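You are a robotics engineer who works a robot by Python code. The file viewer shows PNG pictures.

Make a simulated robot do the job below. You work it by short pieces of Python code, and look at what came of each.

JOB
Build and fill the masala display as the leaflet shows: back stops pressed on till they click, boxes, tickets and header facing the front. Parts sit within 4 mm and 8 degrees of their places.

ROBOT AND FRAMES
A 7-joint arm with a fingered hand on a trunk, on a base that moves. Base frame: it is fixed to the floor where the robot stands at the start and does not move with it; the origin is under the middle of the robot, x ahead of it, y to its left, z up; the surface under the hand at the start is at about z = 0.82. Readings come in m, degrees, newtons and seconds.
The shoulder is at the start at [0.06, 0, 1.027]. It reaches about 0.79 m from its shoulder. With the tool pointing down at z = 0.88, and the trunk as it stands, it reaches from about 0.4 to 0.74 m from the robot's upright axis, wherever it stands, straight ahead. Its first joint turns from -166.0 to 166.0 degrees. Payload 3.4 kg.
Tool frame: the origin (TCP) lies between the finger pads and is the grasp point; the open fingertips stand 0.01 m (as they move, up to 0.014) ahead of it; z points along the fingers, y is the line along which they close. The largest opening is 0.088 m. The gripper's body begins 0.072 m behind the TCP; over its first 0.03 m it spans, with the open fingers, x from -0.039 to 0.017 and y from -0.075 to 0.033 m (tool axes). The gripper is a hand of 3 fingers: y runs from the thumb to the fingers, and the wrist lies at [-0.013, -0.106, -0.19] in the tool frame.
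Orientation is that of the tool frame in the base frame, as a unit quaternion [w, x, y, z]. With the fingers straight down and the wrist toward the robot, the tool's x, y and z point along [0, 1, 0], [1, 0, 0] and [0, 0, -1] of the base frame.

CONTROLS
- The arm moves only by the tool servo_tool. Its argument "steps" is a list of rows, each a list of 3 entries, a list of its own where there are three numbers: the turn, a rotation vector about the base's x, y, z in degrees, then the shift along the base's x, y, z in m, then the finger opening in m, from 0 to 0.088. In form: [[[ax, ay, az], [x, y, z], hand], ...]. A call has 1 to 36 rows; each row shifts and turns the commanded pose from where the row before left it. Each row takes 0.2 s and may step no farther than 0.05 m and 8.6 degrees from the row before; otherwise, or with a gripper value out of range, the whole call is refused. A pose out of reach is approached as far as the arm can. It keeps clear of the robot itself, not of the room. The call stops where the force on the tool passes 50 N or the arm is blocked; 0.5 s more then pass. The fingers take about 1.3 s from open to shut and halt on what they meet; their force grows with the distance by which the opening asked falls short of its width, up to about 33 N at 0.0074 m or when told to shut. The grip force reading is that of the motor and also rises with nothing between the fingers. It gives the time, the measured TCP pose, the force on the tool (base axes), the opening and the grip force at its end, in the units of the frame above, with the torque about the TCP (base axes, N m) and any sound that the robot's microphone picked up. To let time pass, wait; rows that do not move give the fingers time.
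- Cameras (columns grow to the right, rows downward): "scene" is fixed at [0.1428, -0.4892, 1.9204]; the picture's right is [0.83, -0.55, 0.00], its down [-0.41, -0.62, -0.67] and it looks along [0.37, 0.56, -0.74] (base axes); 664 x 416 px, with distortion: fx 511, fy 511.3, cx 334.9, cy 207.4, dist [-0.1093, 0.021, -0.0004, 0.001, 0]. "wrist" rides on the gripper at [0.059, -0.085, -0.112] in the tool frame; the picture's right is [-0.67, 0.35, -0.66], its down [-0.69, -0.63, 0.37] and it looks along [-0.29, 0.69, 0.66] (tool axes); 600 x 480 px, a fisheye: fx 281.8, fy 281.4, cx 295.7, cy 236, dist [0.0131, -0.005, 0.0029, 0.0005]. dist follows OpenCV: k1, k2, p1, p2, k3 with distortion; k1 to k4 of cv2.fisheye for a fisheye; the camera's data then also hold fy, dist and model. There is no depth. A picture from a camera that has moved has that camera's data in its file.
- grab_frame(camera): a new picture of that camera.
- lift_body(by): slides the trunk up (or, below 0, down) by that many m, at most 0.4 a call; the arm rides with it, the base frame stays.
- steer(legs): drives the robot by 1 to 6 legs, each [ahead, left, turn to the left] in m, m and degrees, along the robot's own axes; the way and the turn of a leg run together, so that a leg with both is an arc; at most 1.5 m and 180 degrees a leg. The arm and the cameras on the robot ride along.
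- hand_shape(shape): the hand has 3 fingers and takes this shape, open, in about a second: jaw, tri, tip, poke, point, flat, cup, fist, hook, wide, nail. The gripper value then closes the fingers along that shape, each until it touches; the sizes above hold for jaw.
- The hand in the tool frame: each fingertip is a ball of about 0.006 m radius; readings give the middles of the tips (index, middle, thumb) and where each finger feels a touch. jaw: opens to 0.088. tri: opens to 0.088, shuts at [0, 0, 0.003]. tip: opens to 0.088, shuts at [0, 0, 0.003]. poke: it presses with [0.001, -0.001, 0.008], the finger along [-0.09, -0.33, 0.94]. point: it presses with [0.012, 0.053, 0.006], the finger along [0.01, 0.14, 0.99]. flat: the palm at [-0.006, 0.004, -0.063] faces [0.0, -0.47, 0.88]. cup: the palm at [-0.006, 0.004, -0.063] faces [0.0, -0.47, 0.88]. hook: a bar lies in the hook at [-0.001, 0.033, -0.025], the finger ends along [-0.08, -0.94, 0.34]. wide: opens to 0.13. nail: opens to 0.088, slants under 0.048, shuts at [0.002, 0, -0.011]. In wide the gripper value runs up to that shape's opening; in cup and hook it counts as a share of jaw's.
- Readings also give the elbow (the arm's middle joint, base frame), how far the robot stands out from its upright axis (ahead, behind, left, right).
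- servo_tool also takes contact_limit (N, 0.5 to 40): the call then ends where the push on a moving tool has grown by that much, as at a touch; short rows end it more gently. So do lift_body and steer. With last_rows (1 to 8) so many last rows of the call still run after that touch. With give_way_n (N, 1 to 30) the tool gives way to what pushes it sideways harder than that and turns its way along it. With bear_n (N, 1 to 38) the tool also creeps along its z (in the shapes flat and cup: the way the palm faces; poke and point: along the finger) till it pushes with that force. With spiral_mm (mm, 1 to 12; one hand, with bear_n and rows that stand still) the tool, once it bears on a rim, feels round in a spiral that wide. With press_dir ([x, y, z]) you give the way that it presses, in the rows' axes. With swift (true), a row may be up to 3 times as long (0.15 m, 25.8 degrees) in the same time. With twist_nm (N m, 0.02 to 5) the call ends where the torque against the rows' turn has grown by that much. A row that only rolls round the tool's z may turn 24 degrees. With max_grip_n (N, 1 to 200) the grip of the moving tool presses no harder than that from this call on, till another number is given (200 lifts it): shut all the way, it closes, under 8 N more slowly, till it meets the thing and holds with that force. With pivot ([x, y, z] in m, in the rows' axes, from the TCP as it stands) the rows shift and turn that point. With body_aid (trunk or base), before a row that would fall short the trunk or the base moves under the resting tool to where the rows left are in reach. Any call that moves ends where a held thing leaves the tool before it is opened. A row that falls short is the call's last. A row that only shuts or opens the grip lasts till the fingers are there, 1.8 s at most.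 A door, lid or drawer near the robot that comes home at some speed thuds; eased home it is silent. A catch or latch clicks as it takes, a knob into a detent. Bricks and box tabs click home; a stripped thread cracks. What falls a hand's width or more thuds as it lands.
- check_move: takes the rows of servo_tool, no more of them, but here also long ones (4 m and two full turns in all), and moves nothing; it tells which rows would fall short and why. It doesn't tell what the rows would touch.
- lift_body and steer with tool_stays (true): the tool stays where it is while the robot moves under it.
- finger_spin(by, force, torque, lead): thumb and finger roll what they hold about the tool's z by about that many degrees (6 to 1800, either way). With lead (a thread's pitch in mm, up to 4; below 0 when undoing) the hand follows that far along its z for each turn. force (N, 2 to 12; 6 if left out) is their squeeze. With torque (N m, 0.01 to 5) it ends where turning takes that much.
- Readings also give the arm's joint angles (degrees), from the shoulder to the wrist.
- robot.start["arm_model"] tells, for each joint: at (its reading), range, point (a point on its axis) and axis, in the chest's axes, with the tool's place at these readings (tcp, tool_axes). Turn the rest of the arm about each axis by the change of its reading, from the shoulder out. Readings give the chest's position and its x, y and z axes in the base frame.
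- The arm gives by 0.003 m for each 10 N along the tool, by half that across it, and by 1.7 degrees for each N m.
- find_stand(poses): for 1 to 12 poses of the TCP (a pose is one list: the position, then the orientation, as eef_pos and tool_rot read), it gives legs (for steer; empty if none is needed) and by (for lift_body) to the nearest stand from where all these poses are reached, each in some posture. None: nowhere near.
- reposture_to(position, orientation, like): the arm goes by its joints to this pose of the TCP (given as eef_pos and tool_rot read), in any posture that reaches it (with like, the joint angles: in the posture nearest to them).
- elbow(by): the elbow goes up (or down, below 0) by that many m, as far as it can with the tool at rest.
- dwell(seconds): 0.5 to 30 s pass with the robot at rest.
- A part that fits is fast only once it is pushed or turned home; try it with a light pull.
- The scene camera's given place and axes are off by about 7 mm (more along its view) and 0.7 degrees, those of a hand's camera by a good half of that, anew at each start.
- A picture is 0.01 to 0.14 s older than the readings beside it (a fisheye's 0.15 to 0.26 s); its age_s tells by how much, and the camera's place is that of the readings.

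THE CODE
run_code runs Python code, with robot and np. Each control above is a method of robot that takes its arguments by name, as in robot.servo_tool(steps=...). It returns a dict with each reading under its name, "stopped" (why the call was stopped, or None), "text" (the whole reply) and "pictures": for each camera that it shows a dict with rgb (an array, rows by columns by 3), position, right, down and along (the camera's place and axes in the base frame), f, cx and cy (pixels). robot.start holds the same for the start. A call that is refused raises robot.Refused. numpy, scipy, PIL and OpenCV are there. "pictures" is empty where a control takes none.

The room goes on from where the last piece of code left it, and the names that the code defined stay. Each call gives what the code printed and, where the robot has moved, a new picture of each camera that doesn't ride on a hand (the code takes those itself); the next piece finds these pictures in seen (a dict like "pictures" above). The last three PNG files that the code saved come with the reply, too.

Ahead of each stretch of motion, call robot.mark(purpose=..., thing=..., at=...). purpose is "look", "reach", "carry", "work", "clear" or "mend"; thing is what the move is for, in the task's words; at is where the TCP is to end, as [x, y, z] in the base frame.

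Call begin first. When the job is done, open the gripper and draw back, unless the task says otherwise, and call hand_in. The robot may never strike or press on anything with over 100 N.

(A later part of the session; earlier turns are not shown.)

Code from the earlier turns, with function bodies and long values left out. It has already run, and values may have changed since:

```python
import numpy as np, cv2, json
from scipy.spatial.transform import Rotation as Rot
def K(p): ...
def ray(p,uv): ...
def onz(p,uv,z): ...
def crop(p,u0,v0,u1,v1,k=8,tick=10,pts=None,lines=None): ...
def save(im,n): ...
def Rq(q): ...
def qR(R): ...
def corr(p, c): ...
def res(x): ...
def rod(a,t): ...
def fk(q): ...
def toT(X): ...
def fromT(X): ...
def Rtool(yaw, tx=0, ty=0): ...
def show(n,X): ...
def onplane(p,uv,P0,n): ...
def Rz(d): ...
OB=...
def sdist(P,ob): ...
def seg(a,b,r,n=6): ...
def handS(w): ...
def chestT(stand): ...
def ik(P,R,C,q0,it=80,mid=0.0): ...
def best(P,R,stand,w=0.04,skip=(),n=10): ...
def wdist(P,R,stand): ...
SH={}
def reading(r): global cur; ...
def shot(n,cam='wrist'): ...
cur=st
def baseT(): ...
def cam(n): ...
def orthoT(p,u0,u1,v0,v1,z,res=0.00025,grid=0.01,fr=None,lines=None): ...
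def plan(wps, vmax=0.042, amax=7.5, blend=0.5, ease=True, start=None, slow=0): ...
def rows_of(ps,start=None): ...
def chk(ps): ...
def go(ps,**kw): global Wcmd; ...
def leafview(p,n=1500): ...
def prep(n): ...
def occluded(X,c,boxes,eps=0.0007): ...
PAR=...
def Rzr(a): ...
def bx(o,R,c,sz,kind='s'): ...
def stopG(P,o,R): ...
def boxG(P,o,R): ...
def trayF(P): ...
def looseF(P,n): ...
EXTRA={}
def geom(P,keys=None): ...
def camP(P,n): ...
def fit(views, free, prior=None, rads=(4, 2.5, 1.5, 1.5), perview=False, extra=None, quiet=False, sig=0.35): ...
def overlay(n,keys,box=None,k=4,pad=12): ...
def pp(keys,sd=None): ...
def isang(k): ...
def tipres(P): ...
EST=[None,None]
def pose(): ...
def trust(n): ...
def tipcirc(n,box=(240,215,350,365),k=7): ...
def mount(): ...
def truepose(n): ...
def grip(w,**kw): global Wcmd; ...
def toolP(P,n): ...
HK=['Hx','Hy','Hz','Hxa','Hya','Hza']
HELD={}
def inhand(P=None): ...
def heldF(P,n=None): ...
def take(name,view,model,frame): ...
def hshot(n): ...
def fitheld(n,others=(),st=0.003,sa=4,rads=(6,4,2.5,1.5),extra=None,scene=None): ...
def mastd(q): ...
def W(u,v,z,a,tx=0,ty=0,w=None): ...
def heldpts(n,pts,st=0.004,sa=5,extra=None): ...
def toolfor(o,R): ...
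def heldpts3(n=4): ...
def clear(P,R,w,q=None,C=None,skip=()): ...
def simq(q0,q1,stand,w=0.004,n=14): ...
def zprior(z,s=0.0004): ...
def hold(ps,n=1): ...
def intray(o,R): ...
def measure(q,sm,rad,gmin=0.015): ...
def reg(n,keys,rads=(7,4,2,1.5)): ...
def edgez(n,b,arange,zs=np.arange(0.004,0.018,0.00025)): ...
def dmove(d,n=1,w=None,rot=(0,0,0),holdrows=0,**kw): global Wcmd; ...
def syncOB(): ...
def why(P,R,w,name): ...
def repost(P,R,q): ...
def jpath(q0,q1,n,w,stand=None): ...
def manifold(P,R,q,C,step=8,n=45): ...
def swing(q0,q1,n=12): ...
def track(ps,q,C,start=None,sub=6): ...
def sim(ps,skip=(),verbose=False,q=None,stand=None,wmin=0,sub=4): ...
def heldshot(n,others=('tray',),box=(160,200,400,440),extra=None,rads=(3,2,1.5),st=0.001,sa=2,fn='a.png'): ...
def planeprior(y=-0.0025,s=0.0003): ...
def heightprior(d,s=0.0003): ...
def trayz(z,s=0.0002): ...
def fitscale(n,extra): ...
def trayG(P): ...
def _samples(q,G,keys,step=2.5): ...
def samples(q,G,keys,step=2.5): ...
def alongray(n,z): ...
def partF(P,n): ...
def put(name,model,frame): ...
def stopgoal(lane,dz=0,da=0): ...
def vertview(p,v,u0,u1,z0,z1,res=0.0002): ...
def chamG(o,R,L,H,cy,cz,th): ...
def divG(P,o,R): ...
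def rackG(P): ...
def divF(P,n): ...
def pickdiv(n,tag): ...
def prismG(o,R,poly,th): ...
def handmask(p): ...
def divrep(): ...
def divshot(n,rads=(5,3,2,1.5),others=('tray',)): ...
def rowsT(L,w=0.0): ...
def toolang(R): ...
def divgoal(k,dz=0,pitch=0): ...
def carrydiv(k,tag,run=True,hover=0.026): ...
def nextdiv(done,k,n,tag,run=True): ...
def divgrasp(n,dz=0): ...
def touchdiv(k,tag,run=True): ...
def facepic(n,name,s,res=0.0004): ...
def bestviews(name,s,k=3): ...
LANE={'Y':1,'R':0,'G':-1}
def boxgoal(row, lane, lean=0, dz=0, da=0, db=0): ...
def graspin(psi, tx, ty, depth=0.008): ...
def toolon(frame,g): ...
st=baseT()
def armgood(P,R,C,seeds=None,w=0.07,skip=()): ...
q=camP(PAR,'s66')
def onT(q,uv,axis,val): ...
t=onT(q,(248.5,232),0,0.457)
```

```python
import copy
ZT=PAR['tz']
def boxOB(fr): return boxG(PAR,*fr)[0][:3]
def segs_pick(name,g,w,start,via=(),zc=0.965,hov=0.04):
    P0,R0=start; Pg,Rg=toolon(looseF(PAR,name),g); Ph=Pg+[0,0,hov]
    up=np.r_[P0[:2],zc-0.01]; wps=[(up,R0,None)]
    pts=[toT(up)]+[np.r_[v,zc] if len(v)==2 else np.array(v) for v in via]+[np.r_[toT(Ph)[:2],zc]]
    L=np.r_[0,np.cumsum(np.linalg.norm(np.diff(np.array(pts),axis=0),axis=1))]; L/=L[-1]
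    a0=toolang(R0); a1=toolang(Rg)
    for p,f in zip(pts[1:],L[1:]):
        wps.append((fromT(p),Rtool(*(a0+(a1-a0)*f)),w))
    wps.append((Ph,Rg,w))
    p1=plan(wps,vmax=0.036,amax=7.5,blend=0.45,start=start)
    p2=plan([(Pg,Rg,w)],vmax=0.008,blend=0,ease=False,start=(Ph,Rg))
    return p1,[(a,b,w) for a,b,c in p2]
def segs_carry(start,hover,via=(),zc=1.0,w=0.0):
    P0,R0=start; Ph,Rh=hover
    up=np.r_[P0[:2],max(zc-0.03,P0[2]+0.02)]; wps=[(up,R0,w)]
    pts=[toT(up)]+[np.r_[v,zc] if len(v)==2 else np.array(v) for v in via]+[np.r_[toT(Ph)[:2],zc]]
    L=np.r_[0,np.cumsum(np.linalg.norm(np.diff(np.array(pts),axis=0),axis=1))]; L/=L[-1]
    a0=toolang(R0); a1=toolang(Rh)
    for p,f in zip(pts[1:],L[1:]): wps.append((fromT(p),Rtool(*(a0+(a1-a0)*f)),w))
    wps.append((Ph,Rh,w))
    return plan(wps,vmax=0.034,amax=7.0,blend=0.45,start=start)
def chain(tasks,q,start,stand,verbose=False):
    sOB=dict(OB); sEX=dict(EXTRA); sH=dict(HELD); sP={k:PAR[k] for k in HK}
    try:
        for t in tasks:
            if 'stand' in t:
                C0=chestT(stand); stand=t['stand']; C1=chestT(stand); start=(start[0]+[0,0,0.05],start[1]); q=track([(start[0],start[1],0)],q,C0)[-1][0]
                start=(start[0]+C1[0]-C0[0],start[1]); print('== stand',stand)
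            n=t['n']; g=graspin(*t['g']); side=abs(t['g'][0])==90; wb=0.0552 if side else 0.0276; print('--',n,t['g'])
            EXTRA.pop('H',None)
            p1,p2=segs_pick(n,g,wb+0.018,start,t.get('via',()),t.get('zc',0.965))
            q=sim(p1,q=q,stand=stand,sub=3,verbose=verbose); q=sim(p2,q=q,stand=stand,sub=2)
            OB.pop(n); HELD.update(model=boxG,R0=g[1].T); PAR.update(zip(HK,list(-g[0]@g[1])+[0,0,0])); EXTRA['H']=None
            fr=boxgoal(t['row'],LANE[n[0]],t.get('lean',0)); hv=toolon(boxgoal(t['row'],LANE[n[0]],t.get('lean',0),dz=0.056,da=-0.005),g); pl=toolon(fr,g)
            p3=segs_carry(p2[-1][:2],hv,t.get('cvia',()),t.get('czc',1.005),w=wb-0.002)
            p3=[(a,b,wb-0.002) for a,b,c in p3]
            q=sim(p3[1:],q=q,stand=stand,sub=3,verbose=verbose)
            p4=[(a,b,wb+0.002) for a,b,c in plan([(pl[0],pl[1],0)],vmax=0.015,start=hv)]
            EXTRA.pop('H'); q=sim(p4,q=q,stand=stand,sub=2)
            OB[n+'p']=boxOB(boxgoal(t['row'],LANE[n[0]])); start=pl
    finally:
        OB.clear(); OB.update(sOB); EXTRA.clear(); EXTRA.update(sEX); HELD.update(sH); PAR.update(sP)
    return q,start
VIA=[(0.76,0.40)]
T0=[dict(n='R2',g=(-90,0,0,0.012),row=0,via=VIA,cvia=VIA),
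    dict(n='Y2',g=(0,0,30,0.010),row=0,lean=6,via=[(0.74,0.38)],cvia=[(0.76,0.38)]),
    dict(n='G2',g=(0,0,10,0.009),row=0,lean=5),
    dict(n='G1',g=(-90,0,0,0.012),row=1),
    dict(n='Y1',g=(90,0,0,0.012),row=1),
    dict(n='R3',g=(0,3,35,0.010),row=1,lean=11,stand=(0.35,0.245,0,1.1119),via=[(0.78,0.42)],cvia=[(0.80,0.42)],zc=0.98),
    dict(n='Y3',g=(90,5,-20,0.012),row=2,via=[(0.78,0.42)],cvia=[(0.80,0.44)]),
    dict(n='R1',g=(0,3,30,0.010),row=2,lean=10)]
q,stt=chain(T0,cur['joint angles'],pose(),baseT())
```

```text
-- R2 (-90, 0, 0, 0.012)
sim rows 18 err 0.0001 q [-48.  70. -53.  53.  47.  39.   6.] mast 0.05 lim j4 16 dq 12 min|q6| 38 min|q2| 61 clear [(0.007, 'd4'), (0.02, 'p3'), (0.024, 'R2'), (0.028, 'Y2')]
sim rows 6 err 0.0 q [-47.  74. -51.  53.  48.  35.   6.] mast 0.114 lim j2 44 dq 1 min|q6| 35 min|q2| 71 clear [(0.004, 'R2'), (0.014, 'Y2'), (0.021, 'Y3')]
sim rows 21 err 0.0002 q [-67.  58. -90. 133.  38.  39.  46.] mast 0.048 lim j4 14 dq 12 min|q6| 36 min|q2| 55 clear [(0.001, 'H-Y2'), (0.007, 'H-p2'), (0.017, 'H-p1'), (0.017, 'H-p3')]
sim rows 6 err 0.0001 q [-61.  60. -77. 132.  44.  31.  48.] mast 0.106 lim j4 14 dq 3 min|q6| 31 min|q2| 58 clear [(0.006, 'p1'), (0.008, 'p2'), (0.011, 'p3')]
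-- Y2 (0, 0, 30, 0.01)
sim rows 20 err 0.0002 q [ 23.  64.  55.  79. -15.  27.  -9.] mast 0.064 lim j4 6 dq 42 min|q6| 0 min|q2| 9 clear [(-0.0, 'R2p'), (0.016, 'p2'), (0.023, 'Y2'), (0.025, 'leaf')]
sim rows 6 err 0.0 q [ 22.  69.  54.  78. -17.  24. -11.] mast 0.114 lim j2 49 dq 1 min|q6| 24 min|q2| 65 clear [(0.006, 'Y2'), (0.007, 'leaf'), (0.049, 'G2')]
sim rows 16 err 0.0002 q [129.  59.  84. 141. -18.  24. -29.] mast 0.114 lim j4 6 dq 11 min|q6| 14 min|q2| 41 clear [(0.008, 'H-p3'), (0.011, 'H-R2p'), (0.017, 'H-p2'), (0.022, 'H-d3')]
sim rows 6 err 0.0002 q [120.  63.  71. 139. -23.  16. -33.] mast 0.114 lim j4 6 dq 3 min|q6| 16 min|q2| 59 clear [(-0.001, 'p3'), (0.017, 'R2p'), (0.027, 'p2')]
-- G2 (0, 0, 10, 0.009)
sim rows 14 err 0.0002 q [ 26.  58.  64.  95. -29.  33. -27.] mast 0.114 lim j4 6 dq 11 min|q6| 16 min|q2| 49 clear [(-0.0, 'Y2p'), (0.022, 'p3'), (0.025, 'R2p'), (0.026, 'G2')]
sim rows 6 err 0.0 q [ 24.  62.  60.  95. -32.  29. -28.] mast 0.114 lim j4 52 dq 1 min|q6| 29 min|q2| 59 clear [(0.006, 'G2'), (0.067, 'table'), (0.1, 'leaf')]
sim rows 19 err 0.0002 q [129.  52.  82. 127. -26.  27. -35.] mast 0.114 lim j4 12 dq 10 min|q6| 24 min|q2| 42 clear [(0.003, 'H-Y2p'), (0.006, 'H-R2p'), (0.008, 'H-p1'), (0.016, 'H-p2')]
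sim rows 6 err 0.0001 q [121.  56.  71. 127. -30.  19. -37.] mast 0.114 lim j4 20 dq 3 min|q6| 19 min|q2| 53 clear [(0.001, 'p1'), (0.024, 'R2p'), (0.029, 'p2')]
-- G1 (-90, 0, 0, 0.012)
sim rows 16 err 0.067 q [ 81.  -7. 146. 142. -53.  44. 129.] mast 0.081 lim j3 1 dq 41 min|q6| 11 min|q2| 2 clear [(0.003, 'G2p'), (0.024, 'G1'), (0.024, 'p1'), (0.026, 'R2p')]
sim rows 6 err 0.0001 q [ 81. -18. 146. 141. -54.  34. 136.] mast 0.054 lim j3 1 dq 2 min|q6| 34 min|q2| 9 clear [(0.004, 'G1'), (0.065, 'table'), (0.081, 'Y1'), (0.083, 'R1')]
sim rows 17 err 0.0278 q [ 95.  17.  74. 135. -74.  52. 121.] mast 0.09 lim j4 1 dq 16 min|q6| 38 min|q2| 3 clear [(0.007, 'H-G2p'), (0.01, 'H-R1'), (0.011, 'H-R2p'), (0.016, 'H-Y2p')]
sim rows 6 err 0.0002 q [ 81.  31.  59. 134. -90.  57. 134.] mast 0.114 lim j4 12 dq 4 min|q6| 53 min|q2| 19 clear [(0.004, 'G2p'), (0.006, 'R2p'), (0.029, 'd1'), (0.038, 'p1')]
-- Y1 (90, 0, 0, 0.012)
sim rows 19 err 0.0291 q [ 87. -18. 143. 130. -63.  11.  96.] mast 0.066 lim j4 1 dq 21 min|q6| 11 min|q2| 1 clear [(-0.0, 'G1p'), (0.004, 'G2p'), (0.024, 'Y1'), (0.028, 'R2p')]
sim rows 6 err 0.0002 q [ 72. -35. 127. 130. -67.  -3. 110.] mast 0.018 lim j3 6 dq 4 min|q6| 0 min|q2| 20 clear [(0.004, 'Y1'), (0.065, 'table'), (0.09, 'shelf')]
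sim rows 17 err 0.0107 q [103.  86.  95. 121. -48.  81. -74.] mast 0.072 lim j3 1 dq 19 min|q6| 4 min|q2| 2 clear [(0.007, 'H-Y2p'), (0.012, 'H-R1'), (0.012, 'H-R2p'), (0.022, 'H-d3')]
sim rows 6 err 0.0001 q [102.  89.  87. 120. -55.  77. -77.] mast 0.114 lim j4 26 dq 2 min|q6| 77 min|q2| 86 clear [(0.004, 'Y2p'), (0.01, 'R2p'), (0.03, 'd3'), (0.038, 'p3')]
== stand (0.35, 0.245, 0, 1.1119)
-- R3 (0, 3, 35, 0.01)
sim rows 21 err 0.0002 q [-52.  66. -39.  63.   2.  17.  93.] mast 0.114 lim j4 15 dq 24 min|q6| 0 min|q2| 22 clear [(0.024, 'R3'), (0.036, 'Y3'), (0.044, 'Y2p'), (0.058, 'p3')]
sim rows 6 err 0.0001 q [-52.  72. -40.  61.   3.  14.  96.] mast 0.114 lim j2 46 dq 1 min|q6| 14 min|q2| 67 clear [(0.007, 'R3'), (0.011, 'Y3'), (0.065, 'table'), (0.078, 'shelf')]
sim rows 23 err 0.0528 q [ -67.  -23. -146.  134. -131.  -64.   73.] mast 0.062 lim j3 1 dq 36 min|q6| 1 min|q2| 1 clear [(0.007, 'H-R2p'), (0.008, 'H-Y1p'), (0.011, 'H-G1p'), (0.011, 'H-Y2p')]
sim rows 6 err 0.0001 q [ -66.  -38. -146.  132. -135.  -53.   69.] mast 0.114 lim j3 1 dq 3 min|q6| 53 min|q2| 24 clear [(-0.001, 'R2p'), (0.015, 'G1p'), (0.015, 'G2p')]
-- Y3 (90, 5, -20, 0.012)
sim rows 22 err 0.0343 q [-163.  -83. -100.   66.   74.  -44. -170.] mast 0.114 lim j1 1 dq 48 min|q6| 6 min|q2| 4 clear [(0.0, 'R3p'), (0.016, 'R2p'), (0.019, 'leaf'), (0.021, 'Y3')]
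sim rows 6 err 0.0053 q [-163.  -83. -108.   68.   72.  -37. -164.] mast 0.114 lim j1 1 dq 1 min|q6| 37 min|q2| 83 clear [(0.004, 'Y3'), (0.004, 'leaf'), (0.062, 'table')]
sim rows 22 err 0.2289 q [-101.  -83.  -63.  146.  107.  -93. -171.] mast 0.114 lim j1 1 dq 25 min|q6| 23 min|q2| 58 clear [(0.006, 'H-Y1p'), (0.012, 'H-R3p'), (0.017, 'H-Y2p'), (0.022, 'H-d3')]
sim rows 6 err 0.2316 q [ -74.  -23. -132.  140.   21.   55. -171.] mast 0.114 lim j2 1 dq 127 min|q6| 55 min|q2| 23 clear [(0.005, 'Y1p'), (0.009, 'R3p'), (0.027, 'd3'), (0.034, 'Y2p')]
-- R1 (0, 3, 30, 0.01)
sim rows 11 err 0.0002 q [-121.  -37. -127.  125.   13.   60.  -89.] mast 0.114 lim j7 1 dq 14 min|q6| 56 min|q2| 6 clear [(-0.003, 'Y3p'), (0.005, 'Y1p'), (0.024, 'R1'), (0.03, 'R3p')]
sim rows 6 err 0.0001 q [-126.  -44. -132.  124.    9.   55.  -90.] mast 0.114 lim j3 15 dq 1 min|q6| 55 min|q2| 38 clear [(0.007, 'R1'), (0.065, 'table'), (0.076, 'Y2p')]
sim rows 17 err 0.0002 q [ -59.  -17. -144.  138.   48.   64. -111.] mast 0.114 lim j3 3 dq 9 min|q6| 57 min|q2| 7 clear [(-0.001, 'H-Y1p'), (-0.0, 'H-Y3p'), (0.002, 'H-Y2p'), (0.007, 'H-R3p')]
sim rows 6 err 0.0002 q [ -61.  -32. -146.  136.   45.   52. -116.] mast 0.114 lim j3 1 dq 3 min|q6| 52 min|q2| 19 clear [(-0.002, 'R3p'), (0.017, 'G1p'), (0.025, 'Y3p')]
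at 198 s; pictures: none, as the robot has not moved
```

```python
def segs_carry(start,hover,via=(),zc=1.0,w=0.0,upz=None):
    P0,R0=start; Ph,Rh=hover
    up=np.r_[P0[:2],upz or zc-0.008]; wps=[(up,R0,w)]
    pts=[toT(up)]+[np.r_[v,zc] if len(v)==2 else np.array(v[:3]) for v in via]+[np.r_[toT(Ph)[:2],zc]]
    L=np.r_[0,np.cumsum(np.linalg.norm(np.diff(np.array(pts),axis=0),axis=1))]; L/=L[-1]
    a0=toolang(R0); a1=toolang(Rh)
    for i,(p,f) in enumerate(zip(pts[1:],L[1:])):
        a=via[i][3:] if i<len(via) and len(via[i])==6 else a0+(a1-a0)*f
        wps.append((fromT(p),Rtool(*a),w))
    wps.append((Ph,Rh,w))
    return plan(wps,vmax=0.034,amax=7.0,blend=0.45,start=start)
def segs_pick(name,g,w,start,via=(),zc=0.965,hov=0.04,w0=None):
    P0,R0=start; Pg,Rg=toolon(looseF(PAR,name),g); Ph=Pg+[0,0,hov]
    up=np.r_[P0[:2],max(zc-0.005,P0[2]+0.001)]; wps=[(up,R0,w0)]
    pts=[toT(up)]+[np.r_[v,zc] if len(v)==2 else np.array(v[:3]) for v in via]+[np.r_[toT(Ph)[:2],zc]]
    L=np.r_[0,np.cumsum(np.linalg.norm(np.diff(np.array(pts),axis=0),axis=1))]; L/=L[-1]
    a0=toolang(R0); a1=toolang(Rg)
    for i,(p,f) in enumerate(zip(pts[1:],L[1:])):
        a=via[i][3:] if i<len(via) and len(via[i])==6 else a0+(a1-a0)*f
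        wps.append((fromT(p),Rtool(*a),w))
    wps.append((Ph,Rg,w))
    p1=plan(wps,vmax=0.036,amax=7.5,blend=0.45,start=start)
    p2=plan([(Pg,Rg,w)],vmax=0.008,blend=0,ease=False,start=(Ph,Rg))
    return p1,[(a,b,w) for a,b,c in p2]
# start from the right-hand family at the Y2 hover
g=graspin(0,0,30,0.010); P,R=toolon(looseF(PAR,'Y2'),g); P=P+[0,0,0.06]
qs,e=ik(P,R,chestT(baseT()),[23,64,55,79,-15,27,-9]); print(qs,e)
svR2=OB.pop('R2'); OB['R2p']=boxOB(boxgoal(0,0))
T1=[dict(n='Y2',g=(0,0,30,0.009),row=0,lean=8,cvia=[(0.76,0.38)],czc=1.012),
    dict(n='G2',g=(0,0,15,0.008),row=0,lean=7,czc=1.012),
    dict(n='G1',g=(90,0,0,0.012),row=1,czc=1.012),
    dict(n='Y1',g=(90,0,0,0.012),row=1,czc=1.012),
    dict(n='R3',g=(0,3,35,0.009),row=1,lean=11,stand=(0.345,0.26,0,1.1119),via=[(0.78,0.42)],cvia=[(0.80,0.42)],zc=0.98,czc=1.012),
    dict(n='Y3',g=(90,5,-20,0.012),row=2,via=[(0.78,0.42)],cvia=[(0.80,0.44)],czc=1.012),
    dict(n='R1',g=(0,3,35,0.009),row=2,lean=10,czc=1.012)]
try: q,stt=chain(T1,qs,(P,R),baseT())
finally: OB['R2']=svR2; OB.pop('R2p')
```

```text
[ 23.089   61.6035  55.7719  78.7781 -14.3833  28.5787  -7.7589] 1.892216577370224e-05
-- Y2 (0, 0, 30, 0.009)
sim rows 1 err 0.0001 q [ 23.  64.  55.  79. -15.  27.  -9.] mast 0.114 lim j2 54 dq 2 min|q6| 27 min|q2| 64 clear [(0.024, 'Y2'), (0.026, 'leaf'), (0.058, 'G2')]
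sim rows 6 err 0.0 q [ 22.  69.  54.  78. -16.  24. -11.] mast 0.114 lim j2 49 dq 1 min|q6| 24 min|q2| 65 clear [(0.006, 'Y2'), (0.008, 'leaf'), (0.049, 'G2')]
sim rows 17 err 0.0002 q [131.  60.  84. 142. -18.  23. -31.] mast 0.114 lim j4 5 dq 11 min|q6| 14 min|q2| 41 clear [(0.009, 'H-p3'), (0.011, 'H-R2p'), (0.017, 'H-p2'), (0.022, 'H-d3')]
sim rows 6 err 0.0002 q [123.  65.  71. 140. -23.  16. -36.] mast 0.114 lim j4 5 dq 3 min|q6| 16 min|q2| 61 clear [(0.002, 'p3'), (0.018, 'R2p'), (0.028, 'p2')]
-- G2 (0, 0, 15, 0.008)
sim rows 14 err 0.0002 q [ 27.  62.  66.  92. -27.  38. -29.] mast 0.114 lim j4 5 dq 11 min|q6| 17 min|q2| 51 clear [(0.002, 'Y2p'), (0.025, 'p3'), (0.026, 'R2p'), (0.027, 'G2')]
sim rows 6 err 0.0 q [ 25.  66.  62.  91. -29.  34. -31.] mast 0.114 lim j2 52 dq 1 min|q6| 34 min|q2| 63 clear [(0.006, 'G2'), (0.068, 'table'), (0.089, 'leaf')]
sim rows 20 err 0.0002 q [130.  58.  82. 125. -24.  31. -38.] mast 0.114 lim j4 15 dq 10 min|q6| 30 min|q2| 45 clear [(0.009, 'H-p1'), (0.01, 'H-R2p'), (0.014, 'H-Y2p'), (0.017, 'H-p2')]
sim rows 6 err 0.0001 q [123.  63.  72. 124. -28.  24. -40.] mast 0.114 lim j4 22 dq 2 min|q6| 24 min|q2| 58 clear [(0.004, 'p1'), (0.024, 'R2p'), (0.03, 'p2')]
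-- G1 (90, 0, 0, 0.012)
sim rows 25 err 0.0002 q [ 36.  74.  85. 117. -40.  74. -89.] mast 0.114 lim j4 14 dq 7 min|q6| 25 min|q2| 59 clear [(0.004, 'G2p'), (0.024, 'G1'), (0.026, 'p1'), (0.027, 'R2p')]
sim rows 6 err 0.0 q [ 34.  77.  79. 117. -44.  70. -90.] mast 0.114 lim j4 30 dq 1 min|q6| 70 min|q2| 74 clear [(0.004, 'G1'), (0.065, 'table'), (0.082, 'Y1'), (0.089, 'R1')]
sim rows 18 err 0.0001 q [103.  80.  89.  96. -43.  92. -97.] mast 0.114 lim j6 19 dq 9 min|q6| 72 min|q2| 70 clear [(0.007, 'H-G2p'), (0.012, 'H-R2p'), (0.021, 'H-d1'), (0.022, 'H-d2')]
sim rows 6 err 0.0001 q [ 101.   84.   83.   96.  -48.   88. -100.] mast 0.114 lim j6 23 dq 1 min|q6| 88 min|q2| 80 clear [(0.001, 'R2p'), (0.004, 'G2p'), (0.029, 'd1'), (0.035, 'p2')]
-- Y1 (90, 0, 0, 0.012)
sim rows 19 err 0.0207 q [ 87. -18. 143. 130. -63.  11.  96.] mast 0.066 lim j3 1 dq 56 min|q6| 5 min|q2| 3 clear [(-0.0, 'G1p'), (0.004, 'G2p'), (0.024, 'Y1'), (0.025, 'R2p')]
sim rows 6 err 0.0002 q [ 72. -35. 127. 130. -68.  -3. 111.] mast 0.018 lim j3 6 dq 4 min|q6| 0 min|q2| 19 clear [(0.004, 'Y1'), (0.065, 'table'), (0.09, 'shelf')]
sim rows 18 err 0.0063 q [103.  87.  96. 121. -49.  82. -74.] mast 0.072 lim j3 1 dq 20 min|q6| 4 min|q2| 2 clear [(0.007, 'H-Y2p'), (0.012, 'H-R2p'), (0.022, 'H-d3'), (0.022, 'H-d4')]
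sim rows 6 err 0.0001 q [102.  90.  87. 120. -56.  77. -77.] mast 0.114 lim j4 26 dq 2 min|q6| 77 min|q2| 87 clear [(0.004, 'Y2p'), (0.01, 'R2p'), (0.03, 'd3'), (0.038, 'p3')]
== stand (0.345, 0.26, 0, 1.1119)
-- R3 (0, 3, 35, 0.009)
sim rows 21 err 0.0002 q [-49.  64. -35.  65.  -5.  15.  96.] mast 0.114 lim j4 17 dq 23 min|q6| 0 min|q2| 24 clear [(0.025, 'R3'), (0.037, 'Y3'), (0.046, 'Y2p'), (0.059, 'Y1p')]
sim rows 6 err 0.0001 q [-49.  70. -37.  63.  -4.  13.  99.] mast 0.114 lim j2 48 dq 1 min|q6| 13 min|q2| 65 clear [(0.007, 'R3'), (0.011, 'Y3'), (0.066, 'table'), (0.078, 'shelf')]
sim rows 24 err 0.0447 q [ -67.  -25. -146.  131. -132.  -64.   75.] mast 0.066 lim j3 1 dq 26 min|q6| 1 min|q2| 0 clear [(0.007, 'H-R2p'), (0.01, 'H-Y1p'), (0.011, 'H-G1p'), (0.013, 'H-G2p')]
sim rows 6 err 0.0001 q [ -67.  -39. -146.  128. -136.  -54.   72.] mast 0.114 lim j3 1 dq 3 min|q6| 54 min|q2| 27 clear [(-0.0, 'R2p'), (0.016, 'G1p'), (0.016, 'G2p')]
-- Y3 (90, 5, -20, 0.012)
sim rows 22 err 0.0266 q [-163.  -77. -109.   66.   83.  -38. -171.] mast 0.114 lim j1 1 dq 69 min|q6| 4 min|q2| 5 clear [(0.001, 'R3p'), (0.017, 'R2p'), (0.019, 'leaf'), (0.021, 'Y3')]
sim rows 6 err 0.0006 q [-163.  -83. -109.   66.   76.  -36. -168.] mast 0.114 lim j1 1 dq 1 min|q6| 36 min|q2| 78 clear [(0.004, 'Y3'), (0.006, 'leaf'), (0.062, 'table')]
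sim rows 23 err 0.2357 q [ -98.  -83.  -65.  146.  105.  -92. -171.] mast 0.114 lim j1 1 dq 42 min|q6| 12 min|q2| 43 clear [(0.007, 'H-Y1p'), (0.012, 'H-R3p'), (0.022, 'H-d3'), (0.022, 'H-d4')]
sim rows 6 err 0.2374 q [ -72.  -27. -132.  138.   19.   55. -171.] mast 0.114 lim j2 1 dq 118 min|q6| 43 min|q2| 17 clear [(0.005, 'Y1p'), (0.009, 'R3p'), (0.027, 'd3'), (0.034, 'Y2p')]
-- R1 (0, 3, 35, 0.009)
sim rows 12 err 0.0002 q [-124.  -40. -131.  120.   11.   66.  -86.] mast 0.114 lim j7 1 dq 13 min|q6| 56 min|q2| 9 clear [(-0.003, 'Y3p'), (0.005, 'Y1p'), (0.025, 'R1'), (0.03, 'R3p')]
sim rows 6 err 0.0 q [-128.  -47. -135.  118.    7.   61.  -87.] mast 0.114 lim j3 12 dq 1 min|q6| 61 min|q2| 41 clear [(0.007, 'R1'), (0.066, 'table'), (0.075, 'Y2p'), (0.098, 'leaf')]
sim rows 18 err 0.0002 q [ -62.  -24. -146.  132.   44.   66. -105.] mast 0.114 lim j3 1 dq 9 min|q6| 63 min|q2| 12 clear [(0.007, 'H-R3p'), (0.011, 'H-Y3p'), (0.013, 'H-G1p'), (0.013, 'H-Y1p')]
sim rows 6 err 0.0001 q [ -63.  -38. -146.  129.   40.   56. -108.] mast 0.114 lim j3 1 dq 3 min|q6| 56 min|q2| 25 clear [(-0.002, 'R3p'), (0.015, 'G1p'), (0.026, 'R2p'), (0.026, 'Y3p')]
at 198 s; pictures: none, as the robot has not moved
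```

```python
gR=graspin(-90,0,0,0.013)
p1,p2=segs_pick('R2',gR,0.074,pose(),[(0.76,0.40)],zc=0.965,hov=0.042,w0=0.032)
p1=[(a,b,max(c,0.032)) for a,b,c in p1]
q=sim(p1); sim(p2,q=q)
robot.mark(purpose='clear',thing='divider',at=list(pose()[0]+[0,0,0.09]))
grip(0.032); EST[0]=cur
robot.mark(purpose='reach',thing='red box',at=list(p2[-1][0]))
go(hold(p1))
shot('w67'); shot('s67','scene')
save(SH['w67']['rgb'],'b.png')
save(overlay('w67',['R2','Y2','Y3','R3'],(60,100,460,480),3),'a.png')
```

```text
sim rows 18 err 0.0002 q [-48.  70. -53.  53.  47.  39.   6.] mast 0.05 lim j4 16 dq 12 min|q6| 38 min|q2| 61 clear [(0.015, 'd4'), (0.021, 'p3'), (0.026, 'R2'), (0.029, 'Y2')]
sim rows 6 err 0.0 q [-47.  74. -51.  53.  48.  35.   6.] mast 0.114 lim j2 44 dq 1 min|q6| 35 min|q2| 71 clear [(0.004, 'R2'), (0.014, 'Y2'), (0.02, 'Y3')]
t 199.8 stop None T [0.6294 0.1714 0.8623] F [0.3, -0.6, -0.6] M [-0.02, -0.02, 0.0] w 0.0289 g 0.0 q [-78.0, 75.4, -72.5, 129.2, 47.7, 47.9, 64.3]
    mean force: [0.03, 0.04, 0.99] | joints allow a turn about the tool's z of: [140.0, -40.0]
t 204.3 stop None T [0.9399 0.4825 0.9352] F [-0.1, 0.2, 0.0] M [0.0, 0.03, -0.03] w 0.0742 g 0.0 q [-47.0, 69.9, -52.2, 52.3, 46.2, 38.9, 6.1]
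    joints allow a turn about the tool's z of: [30.0, -50.0]
   off aim mm [-0.1  0.4 -1.1] deg [-0.16  0.02  0.01]
at 204 s; pictures: scene, b.png, a.png
```

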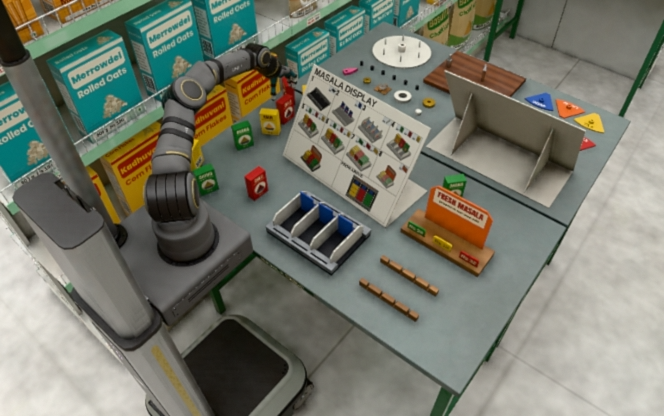

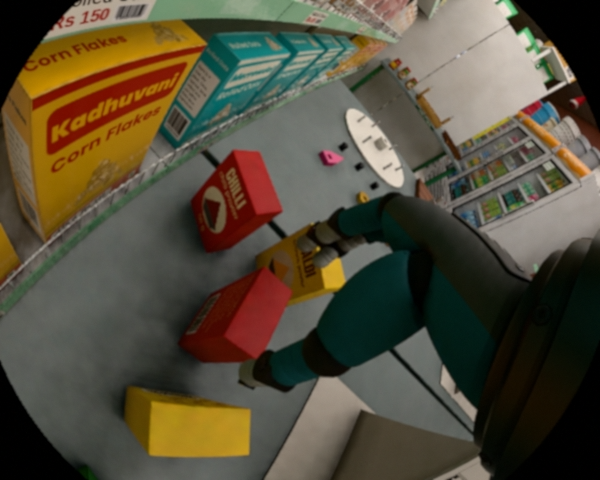

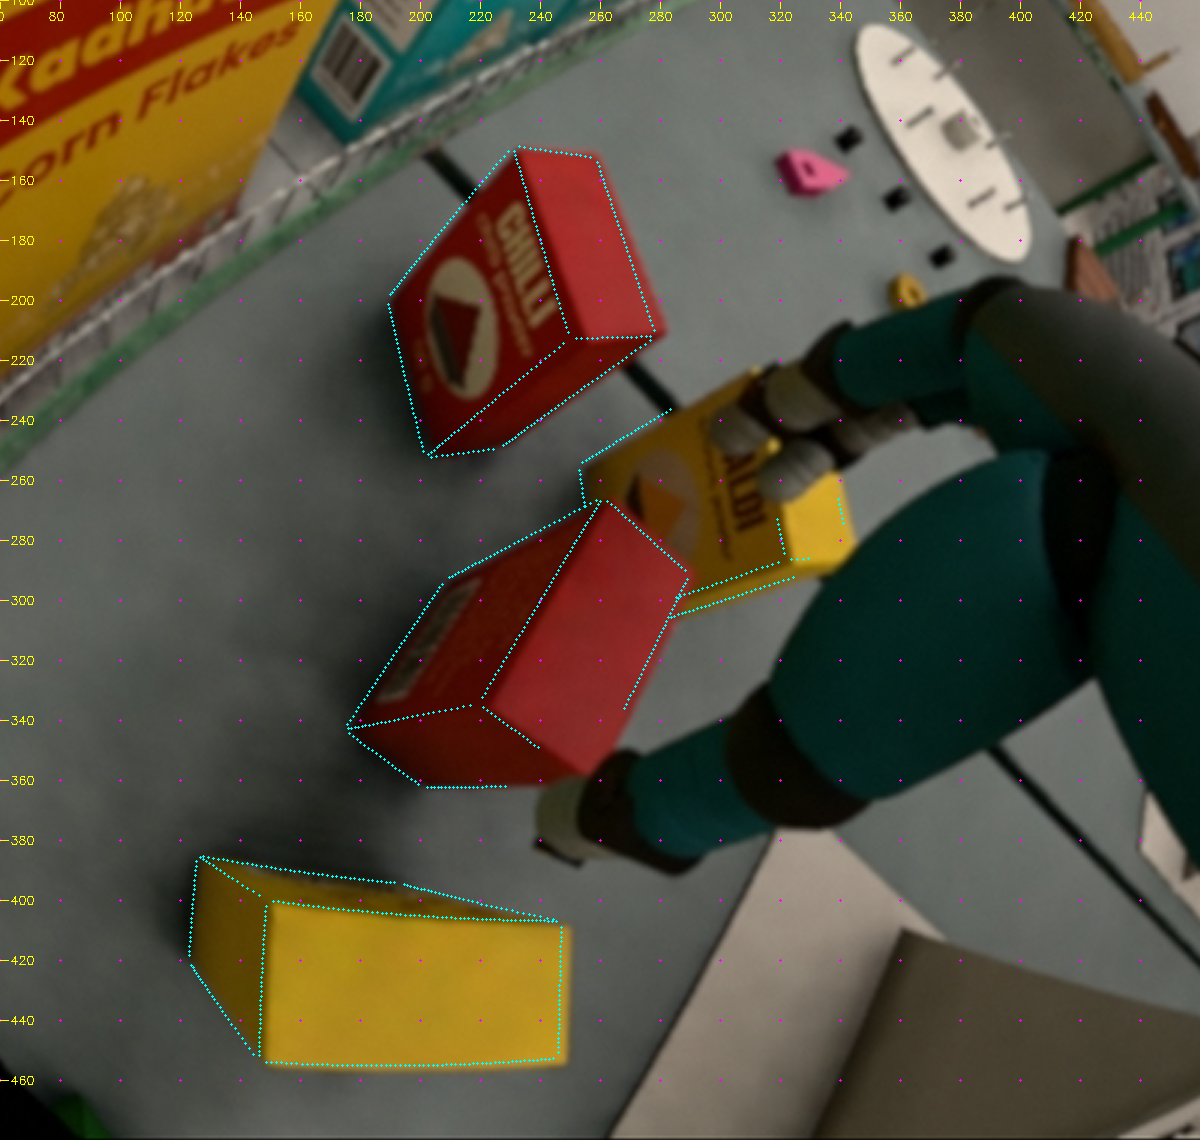

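```python
def fitloose(n,names,ref=(),sp=0.002,rads=(6,4,2.5,1.5,1.5),dims=False):
    ks=[b+k for b in names for k in 'uva']; pri={k:(PAR[k],np.radians(3) if k.endswith('a') else sp) for k in ks}
    if dims:
        for k in ('bt','bw','bh'): ks.append(k); pri[k]=(PAR[k],0.001)
    sd=fit({n:list(names)+list(ref)},ks,pri,rads=rads,perview=True); pp(ks,sd); pp([n+'_%d'%i for i in range(6)])
    for b in names: OB[b]=boxOB(looseF(PAR,b))
pp([b+k for b in ('R2','Y2','Y3','R3') for k in 'uva'])
fitloose('w67',['R2','Y2','Y3','R3'],dims=True)
save(overlay('w67',['R2','Y2','Y3','R3'],(100,130,400,480),4),'a.png')
```

```text
R2u=939.53  R2v=480.08  R2a=92.77  Y2u=860.65  Y2v=473.03  Y2a=29.24  Y3u=1022.61  Y3v=454.25  Y3a=-46.70  R3u=1019.15  R3v=538.43  R3a=-35.12
[('w67', 526, 0.21)]
R2u=940.26(0.49)  R2v=478.86(0.47)  R2a=93.01(0.27)  Y2u=860.54(0.45)  Y2v=472.11(0.51)  Y2a=28.31(0.20)  Y3u=1022.71(0.66)  Y3v=452.61(0.56)  Y3a=-46.20(0.47)  R3u=1020.59(0.62)  R3v=537.17(0.49)  R3a=-31.28(0.38)  bt=27.47(0.11)  bw=55.41(0.18)  bh=84.69(0.31)
w67_0=-0.01  w67_1=-0.01  w67_2=0.01  w67_3=-0.22  w67_4=0.26  w67_5=-0.24
at 204 s; pictures: a.png
```

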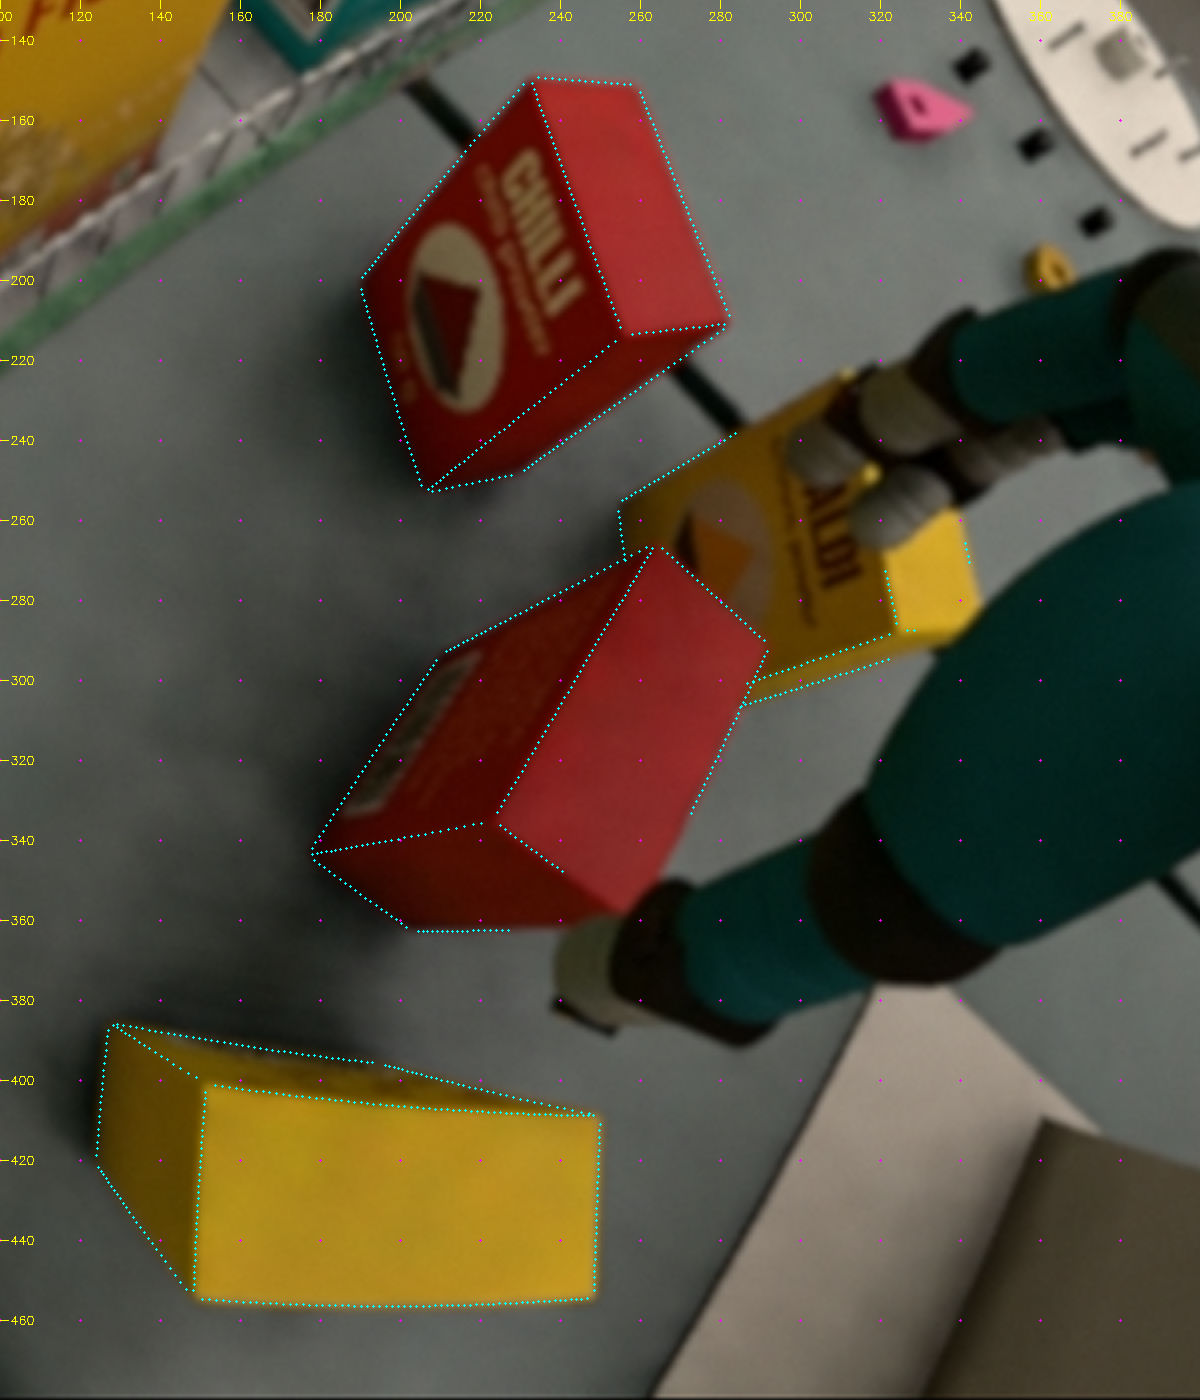

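```python
PAR['bh']=0.0844; PAR['bt']=0.0275; PAR['bw']=0.0553
def pickbox(name,g,w,tag,prev,ref=()):
    trust(prev); Pg,Rg=toolon(looseF(PAR,name),g); P0,R0=pose()
    ps=plan([(Pg+[0,0,0.026],Rg,w),(Pg,Rg,w)],vmax=0.008,blend=0,ease=False); sim(ps)
    robot.mark(purpose='reach',thing={'R':'red','Y':'yellow','G':'green'}[name[0]]+' box',at=list(Pg))
    go(hold(ps),contact_limit=2.5)
    if cur['stopped']: return False
    shot(tag+'a'); reg(tag+'a',[name]+list(ref),rads=(5,3,2,1.5)); P,R=truepose(tag+'a'); o,Rb=looseF(PAR,name); d=((P-o)@Rb-g[0])*1000; print('TCP off plan in box frame',np.round(d,1))
    if np.abs(d).max()>3.5:
        save(overlay(tag+'a',[name]+list(ref),(100,130,420,480),3),'a.png'); return False
    grip(0.0,max_grip_n=10); print(cur['fingertips']); hshot(tag+'b')
    for i in range(6): PAR[tag+'b_%d'%i]=PAR[tag+'a_%d'%i]
    if ref: reg(tag+'b',list(ref),rads=(4,3,2,1.5))
    take(name,tag+'b',boxG,(o,Rb)); fitheld(tag+'b',rads=(6,4,2,1.5),st=0.0015,sa=2); trust(tag+'b')
    o_,R_=inhand(); print('TCP in held frame',np.round((-o_)@R_*1000,1))
    save(overlay(tag+'b',['H']+list(ref),(120,130,420,450),4),'a.png'); return True
print(pickbox('R2',graspin(-90,0,0,0.013),0.074,'w68','w67',ref=['R3','Y2','Y3']))
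```

```text
sim rows 6 err 0.0 q [-47.  74. -50.  53.  47.  35.   6.] mast 0.114 lim j2 44 dq 1 min|q6| 35 min|q2| 70 clear [(0.004, 'R2'), (0.015, 'Y2'), (0.02, 'Y3')]
t 206.9 stop None T [0.9412 0.4804 0.8937] F [-1.1, 0.2, 0.6] M [0.02, 0.01, 0.04] w 0.0742 g 0.1 q [-45.6, 74.1, -49.6, 51.4, 46.8, 34.7, 5.7]
    joints allow a turn about the tool's z of: [30.0, -50.0]
   off aim mm [ 0.5 -0.4 -1.1] deg [0.   0.   0.18]
[('w68a', 491, 0.27)]
w68a_0=0.00  w68a_1=-0.08  w68a_2=-0.02  w68a_3=-0.48  w68a_4=-0.26  w68a_5=-0.22
TCP off plan in box frame [ 0.1 -0.4 -0.4]
t 208.3 stop None T [0.9411 0.4802 0.8942] F [0.7, 0.1, 0.7] M [0.03, -0.01, 0.03] w 0.0587 g 5.7 q [-45.6, 73.9, -49.5, 51.6, 46.8, 34.6, 5.6]
    mean force: [0.21, -0.02, 0.09] | touch: [[0.0047, 0.0271, 0.004], -, -] | joints allow a turn about the tool's z of: [30.0, -50.0]
[[0.0053, 0.0323, 0.0036], [-0.0086, 0.0338, 0.003], [-0.0005, -0.0348, 0.0023]]
[('w68b', 408, 0.25)]
w68b_0=0.01  w68b_1=-0.09  w68b_2=-0.03  w68b_3=-0.43  w68b_4=-0.83  w68b_5=-0.10
[('w68b', 138, 0.18)]
Hx=-0.51(0.18)  Hy=-0.00(0.21)  Hz=73.98(0.32)  Hxa=0.71(0.38)  Hya=-0.37(0.14)  Hza=-0.73(0.28)
held origin T [0.9409 0.4795 0.8209] rot(T) [92.28 -0.36  0.71]
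TCP in held frame [ 1.1  1.  74. ]
True
at 208 s; pictures: scene, a.png
```

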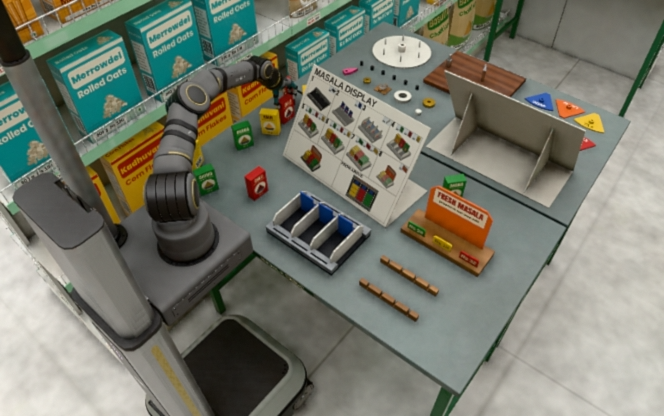

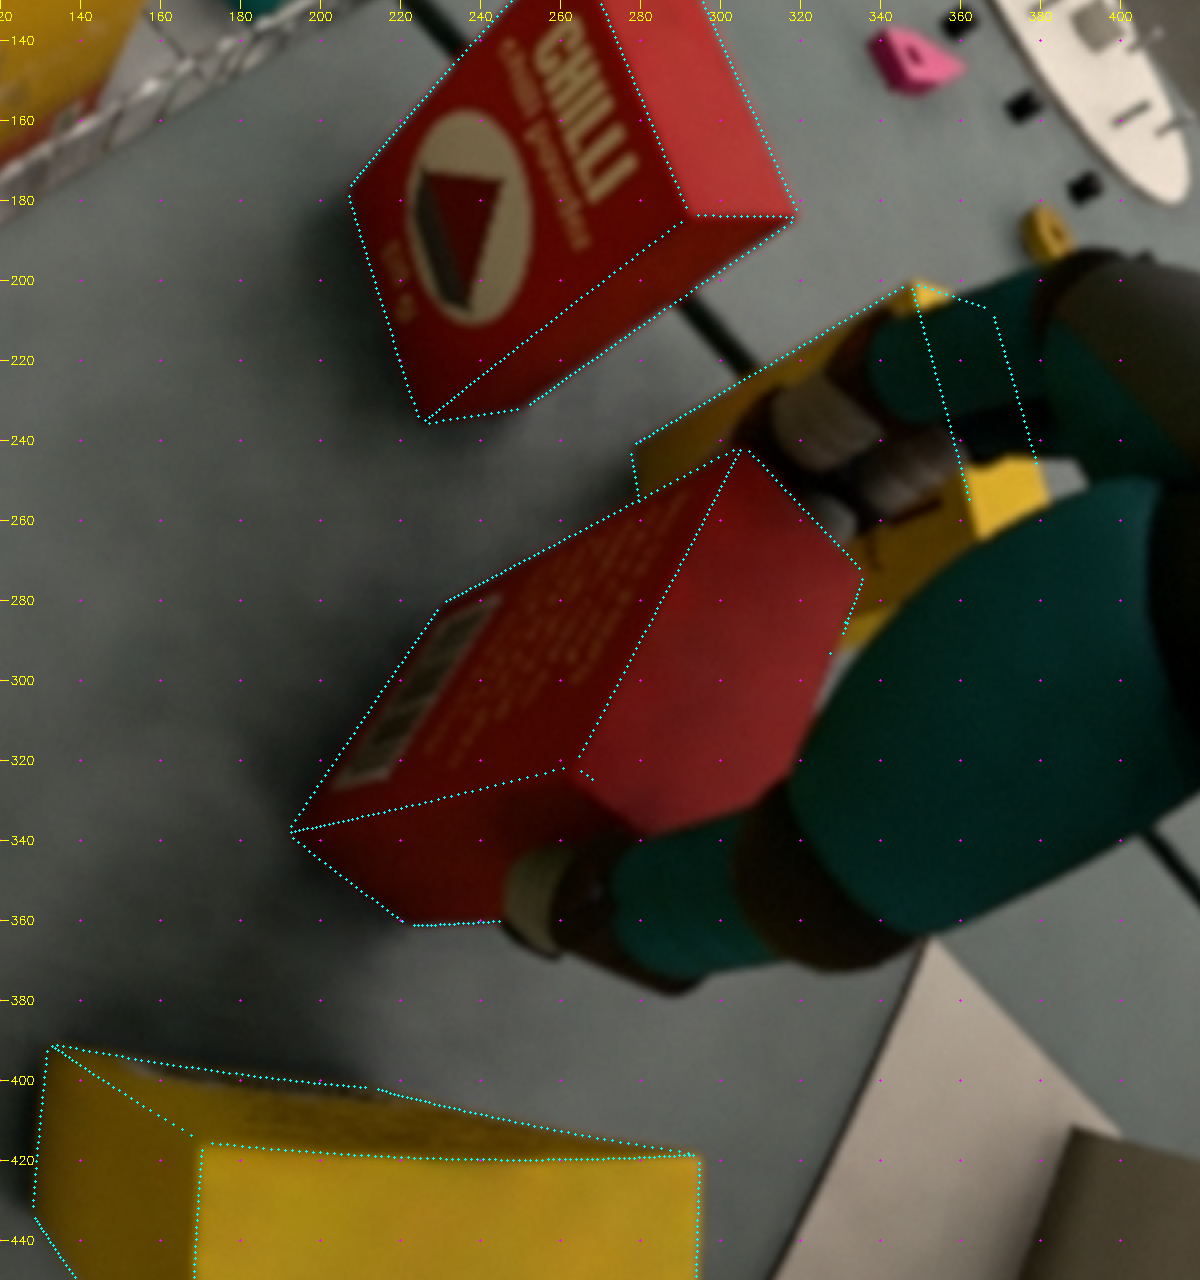

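```python
r=dmove([0,0,0],n=3,w=0.0); print(cur['fingertips'])
```

```text
t 209.0 stop None T [0.9411 0.4802 0.8938] F [0.1, -0.2, -1.2] M [0.01, 0.02, 0.02] w 0.0519 g 10.0 q [-45.6, 73.9, -49.5, 51.6, 46.9, 34.6, 5.5]
    mean force: [-0.25, -0.12, 0.21] | touch: [[0.0049, 0.0267, 0.0024], [-0.0101, 0.0261, 0.0031], [0.0001, -0.0286, 0.0025]] | joints allow a turn about the tool's z of: [30.0, -50.0]
[[0.0048, 0.0296, 0.0033], [-0.0083, 0.0312, 0.0034], [-0.0001, -0.0335, 0.0031]]
at 209 s; pictures: scene
```

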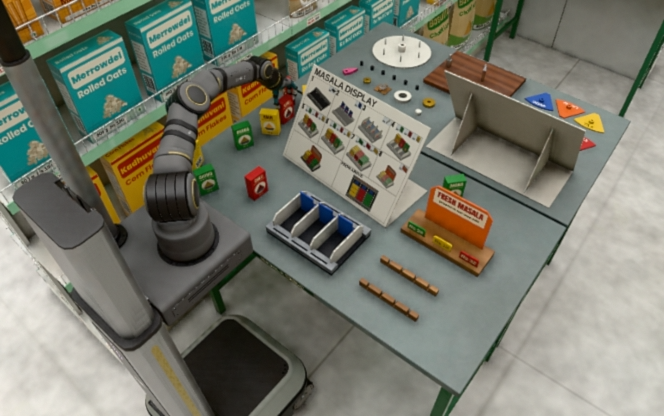

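```python
hshot('w68c'); reg('w68c',['R3','Y2'],rads=(4,3,2,1.5)); fitheld('w68c',rads=(5,3,2,1.5),st=0.0015,sa=2); trust('w68c')
o_,R_=inhand(); print('TCP in held frame',np.round((-o_)@R_*1000,1))
def carrybox(name,row,lean,via,tag,zc=1.012,run=True,dz=0.056,da=-0.005,ref=('tray',)):
    lane=LANE[name[0]]; hv=toolfor(*boxgoal(row,lane,lean,dz=dz,da=da)); pl=toolfor(*boxgoal(row,lane,lean))
    ps=segs_carry(pose(),hv,via,zc); wb=cur['width']
    q=sim(ps[1:],wmin=wb); sim(plan([(pl[0],pl[1],0)],vmax=0.015,start=hv),q=q,wmin=wb)
    if not run: return ps
    robot.mark(purpose='carry',thing={'R':'red','Y':'yellow','G':'green'}[name[0]]+' box',at=list(pl[0]))
    go(hold(ps,2)); return boxshot(tag,row,lane,lean,ref)
def boxrep(row,lane,lean):
    o,R=heldF(PAR); to,tR=trayF(PAR); og,Rg=boxgoal(row,lane,lean)
    print('off goal mm',np.round((o-og)@tR*1000,1),'top',np.round((o+R[:,2]*PAR['bh']-og-Rg[:,2]*PAR['bh'])@tR*1000,1),'ypr',np.round(Rot.from_matrix(tR.T@R).as_euler('ZYX',degrees=True),2)); return (o-og)@tR
def boxshot(n,row,lane,lean,ref=('tray',),rads=(5,3,2,1.5)):
    hshot(n); reg(n,list(ref)); fitheld(n,rads=rads,st=0.002,sa=3); trust(n); e=boxrep(row,lane,lean)
    save(overlay(n,['H']+list(ref),(80,130,420,470),3),'a.png'); return e
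ps=carrybox('R2',0,0,[(0.76,0.40)],'w69',run=False)
```

```text
[('w68c', 360, 0.27)]
w68c_0=0.04  w68c_1=-0.09  w68c_2=-0.04  w68c_3=-0.51  w68c_4=-0.80  w68c_5=-0.05
[('w68c', 144, 0.22)]
Hx=-0.64(0.18)  Hy=-0.90(0.21)  Hz=74.05(0.35)  Hxa=0.63(0.39)  Hya=-0.44(0.15)  Hza=-0.41(0.27)
held origin T [0.9399 0.4794 0.8206] rot(T) [92.6  -0.45  0.63]
TCP in held frame [ 1.3 -0.  74. ]
sim rows 22 err 0.0002 q [-68.  57. -90. 133.  35.  38.  48.] mast 0.046 lim j4 14 dq 13 min|q6| 36 min|q2| 53 clear [(0.008, 'H-p2'), (0.017, 'H-p1'), (0.017, 'H-p3'), (0.022, 'H-d2')]
sim rows 6 err 0.0001 q [-61.  59. -77. 132.  41.  30.  50.] mast 0.105 lim j4 14 dq 3 min|q6| 30 min|q2| 57 clear [(0.001, 'H-tray'), (0.003, 'H-d2'), (0.003, 'H-d3'), (0.003, 'H-p2')]
at 209 s; pictures: none, as the robot has not moved
```

```python
e=carrybox('R2',0,0,[(0.76,0.40)],'w69'); print(cur['fingertips'])
```

```text
sim rows 22 err 0.0002 q [-68.  57. -90. 133.  35.  38.  48.] mast 0.046 lim j4 14 dq 13 min|q6| 36 min|q2| 53 clear [(0.008, 'H-p2'), (0.017, 'H-p1'), (0.017, 'H-p3'), (0.022, 'H-d2')]
sim rows 6 err 0.0001 q [-61.  59. -77. 132.  41.  30.  50.] mast 0.105 lim j4 14 dq 3 min|q6| 30 min|q2| 57 clear [(0.001, 'H-tray'), (0.003, 'H-d2'), (0.003, 'H-d3'), (0.003, 'H-p2')]
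t 214.6 stop None T [0.6434 0.0759 0.9607] F [-0.2, -0.3, -0.9] M [0.0, 0.0, 0.0] w 0.0511 g 10.1 q [-66.8, 57.5, -89.3, 132.3, 36.0, 38.1, 46.9]
    mean force: [-0.15, 0.13, -0.82] | touch: [[0.0057, 0.0269, 0.0035], [-0.0089, 0.0267, 0.0031], [-0.0013, -0.029, 0.0025]] | joints allow a turn about the tool's z of: [150.0, -50.0]
   off aim mm [ 0.8 -0.3 -0.7] deg [-0.07  0.03  0.39]
[('w69', 557, 0.12)]
w69_0=0.01  w69_1=0.03  w69_2=0.06  w69_3=-0.01  w69_4=-0.17  w69_5=0.38
[('w69', 160, 0.3)]
Hx=-1.51(0.15)  Hy=-1.46(0.17)  Hz=73.53(0.29)  Hxa=-0.22(0.23)  Hya=0.34(0.12)  Hza=1.85(0.17)
held origin T [0.641  0.0771 0.8882] rot(T) [ 2.36  0.72 -0.87]
off goal mm [-5.2  0.9 56.8] top [-4.2  2.2 56.8] ypr [ 2.34  0.72 -0.87]
[[0.0058, 0.0302, 0.0042], [-0.0083, 0.0312, 0.0034], [-0.0007, -0.033, 0.0031]]
at 215 s; pictures: scene, a.png
```

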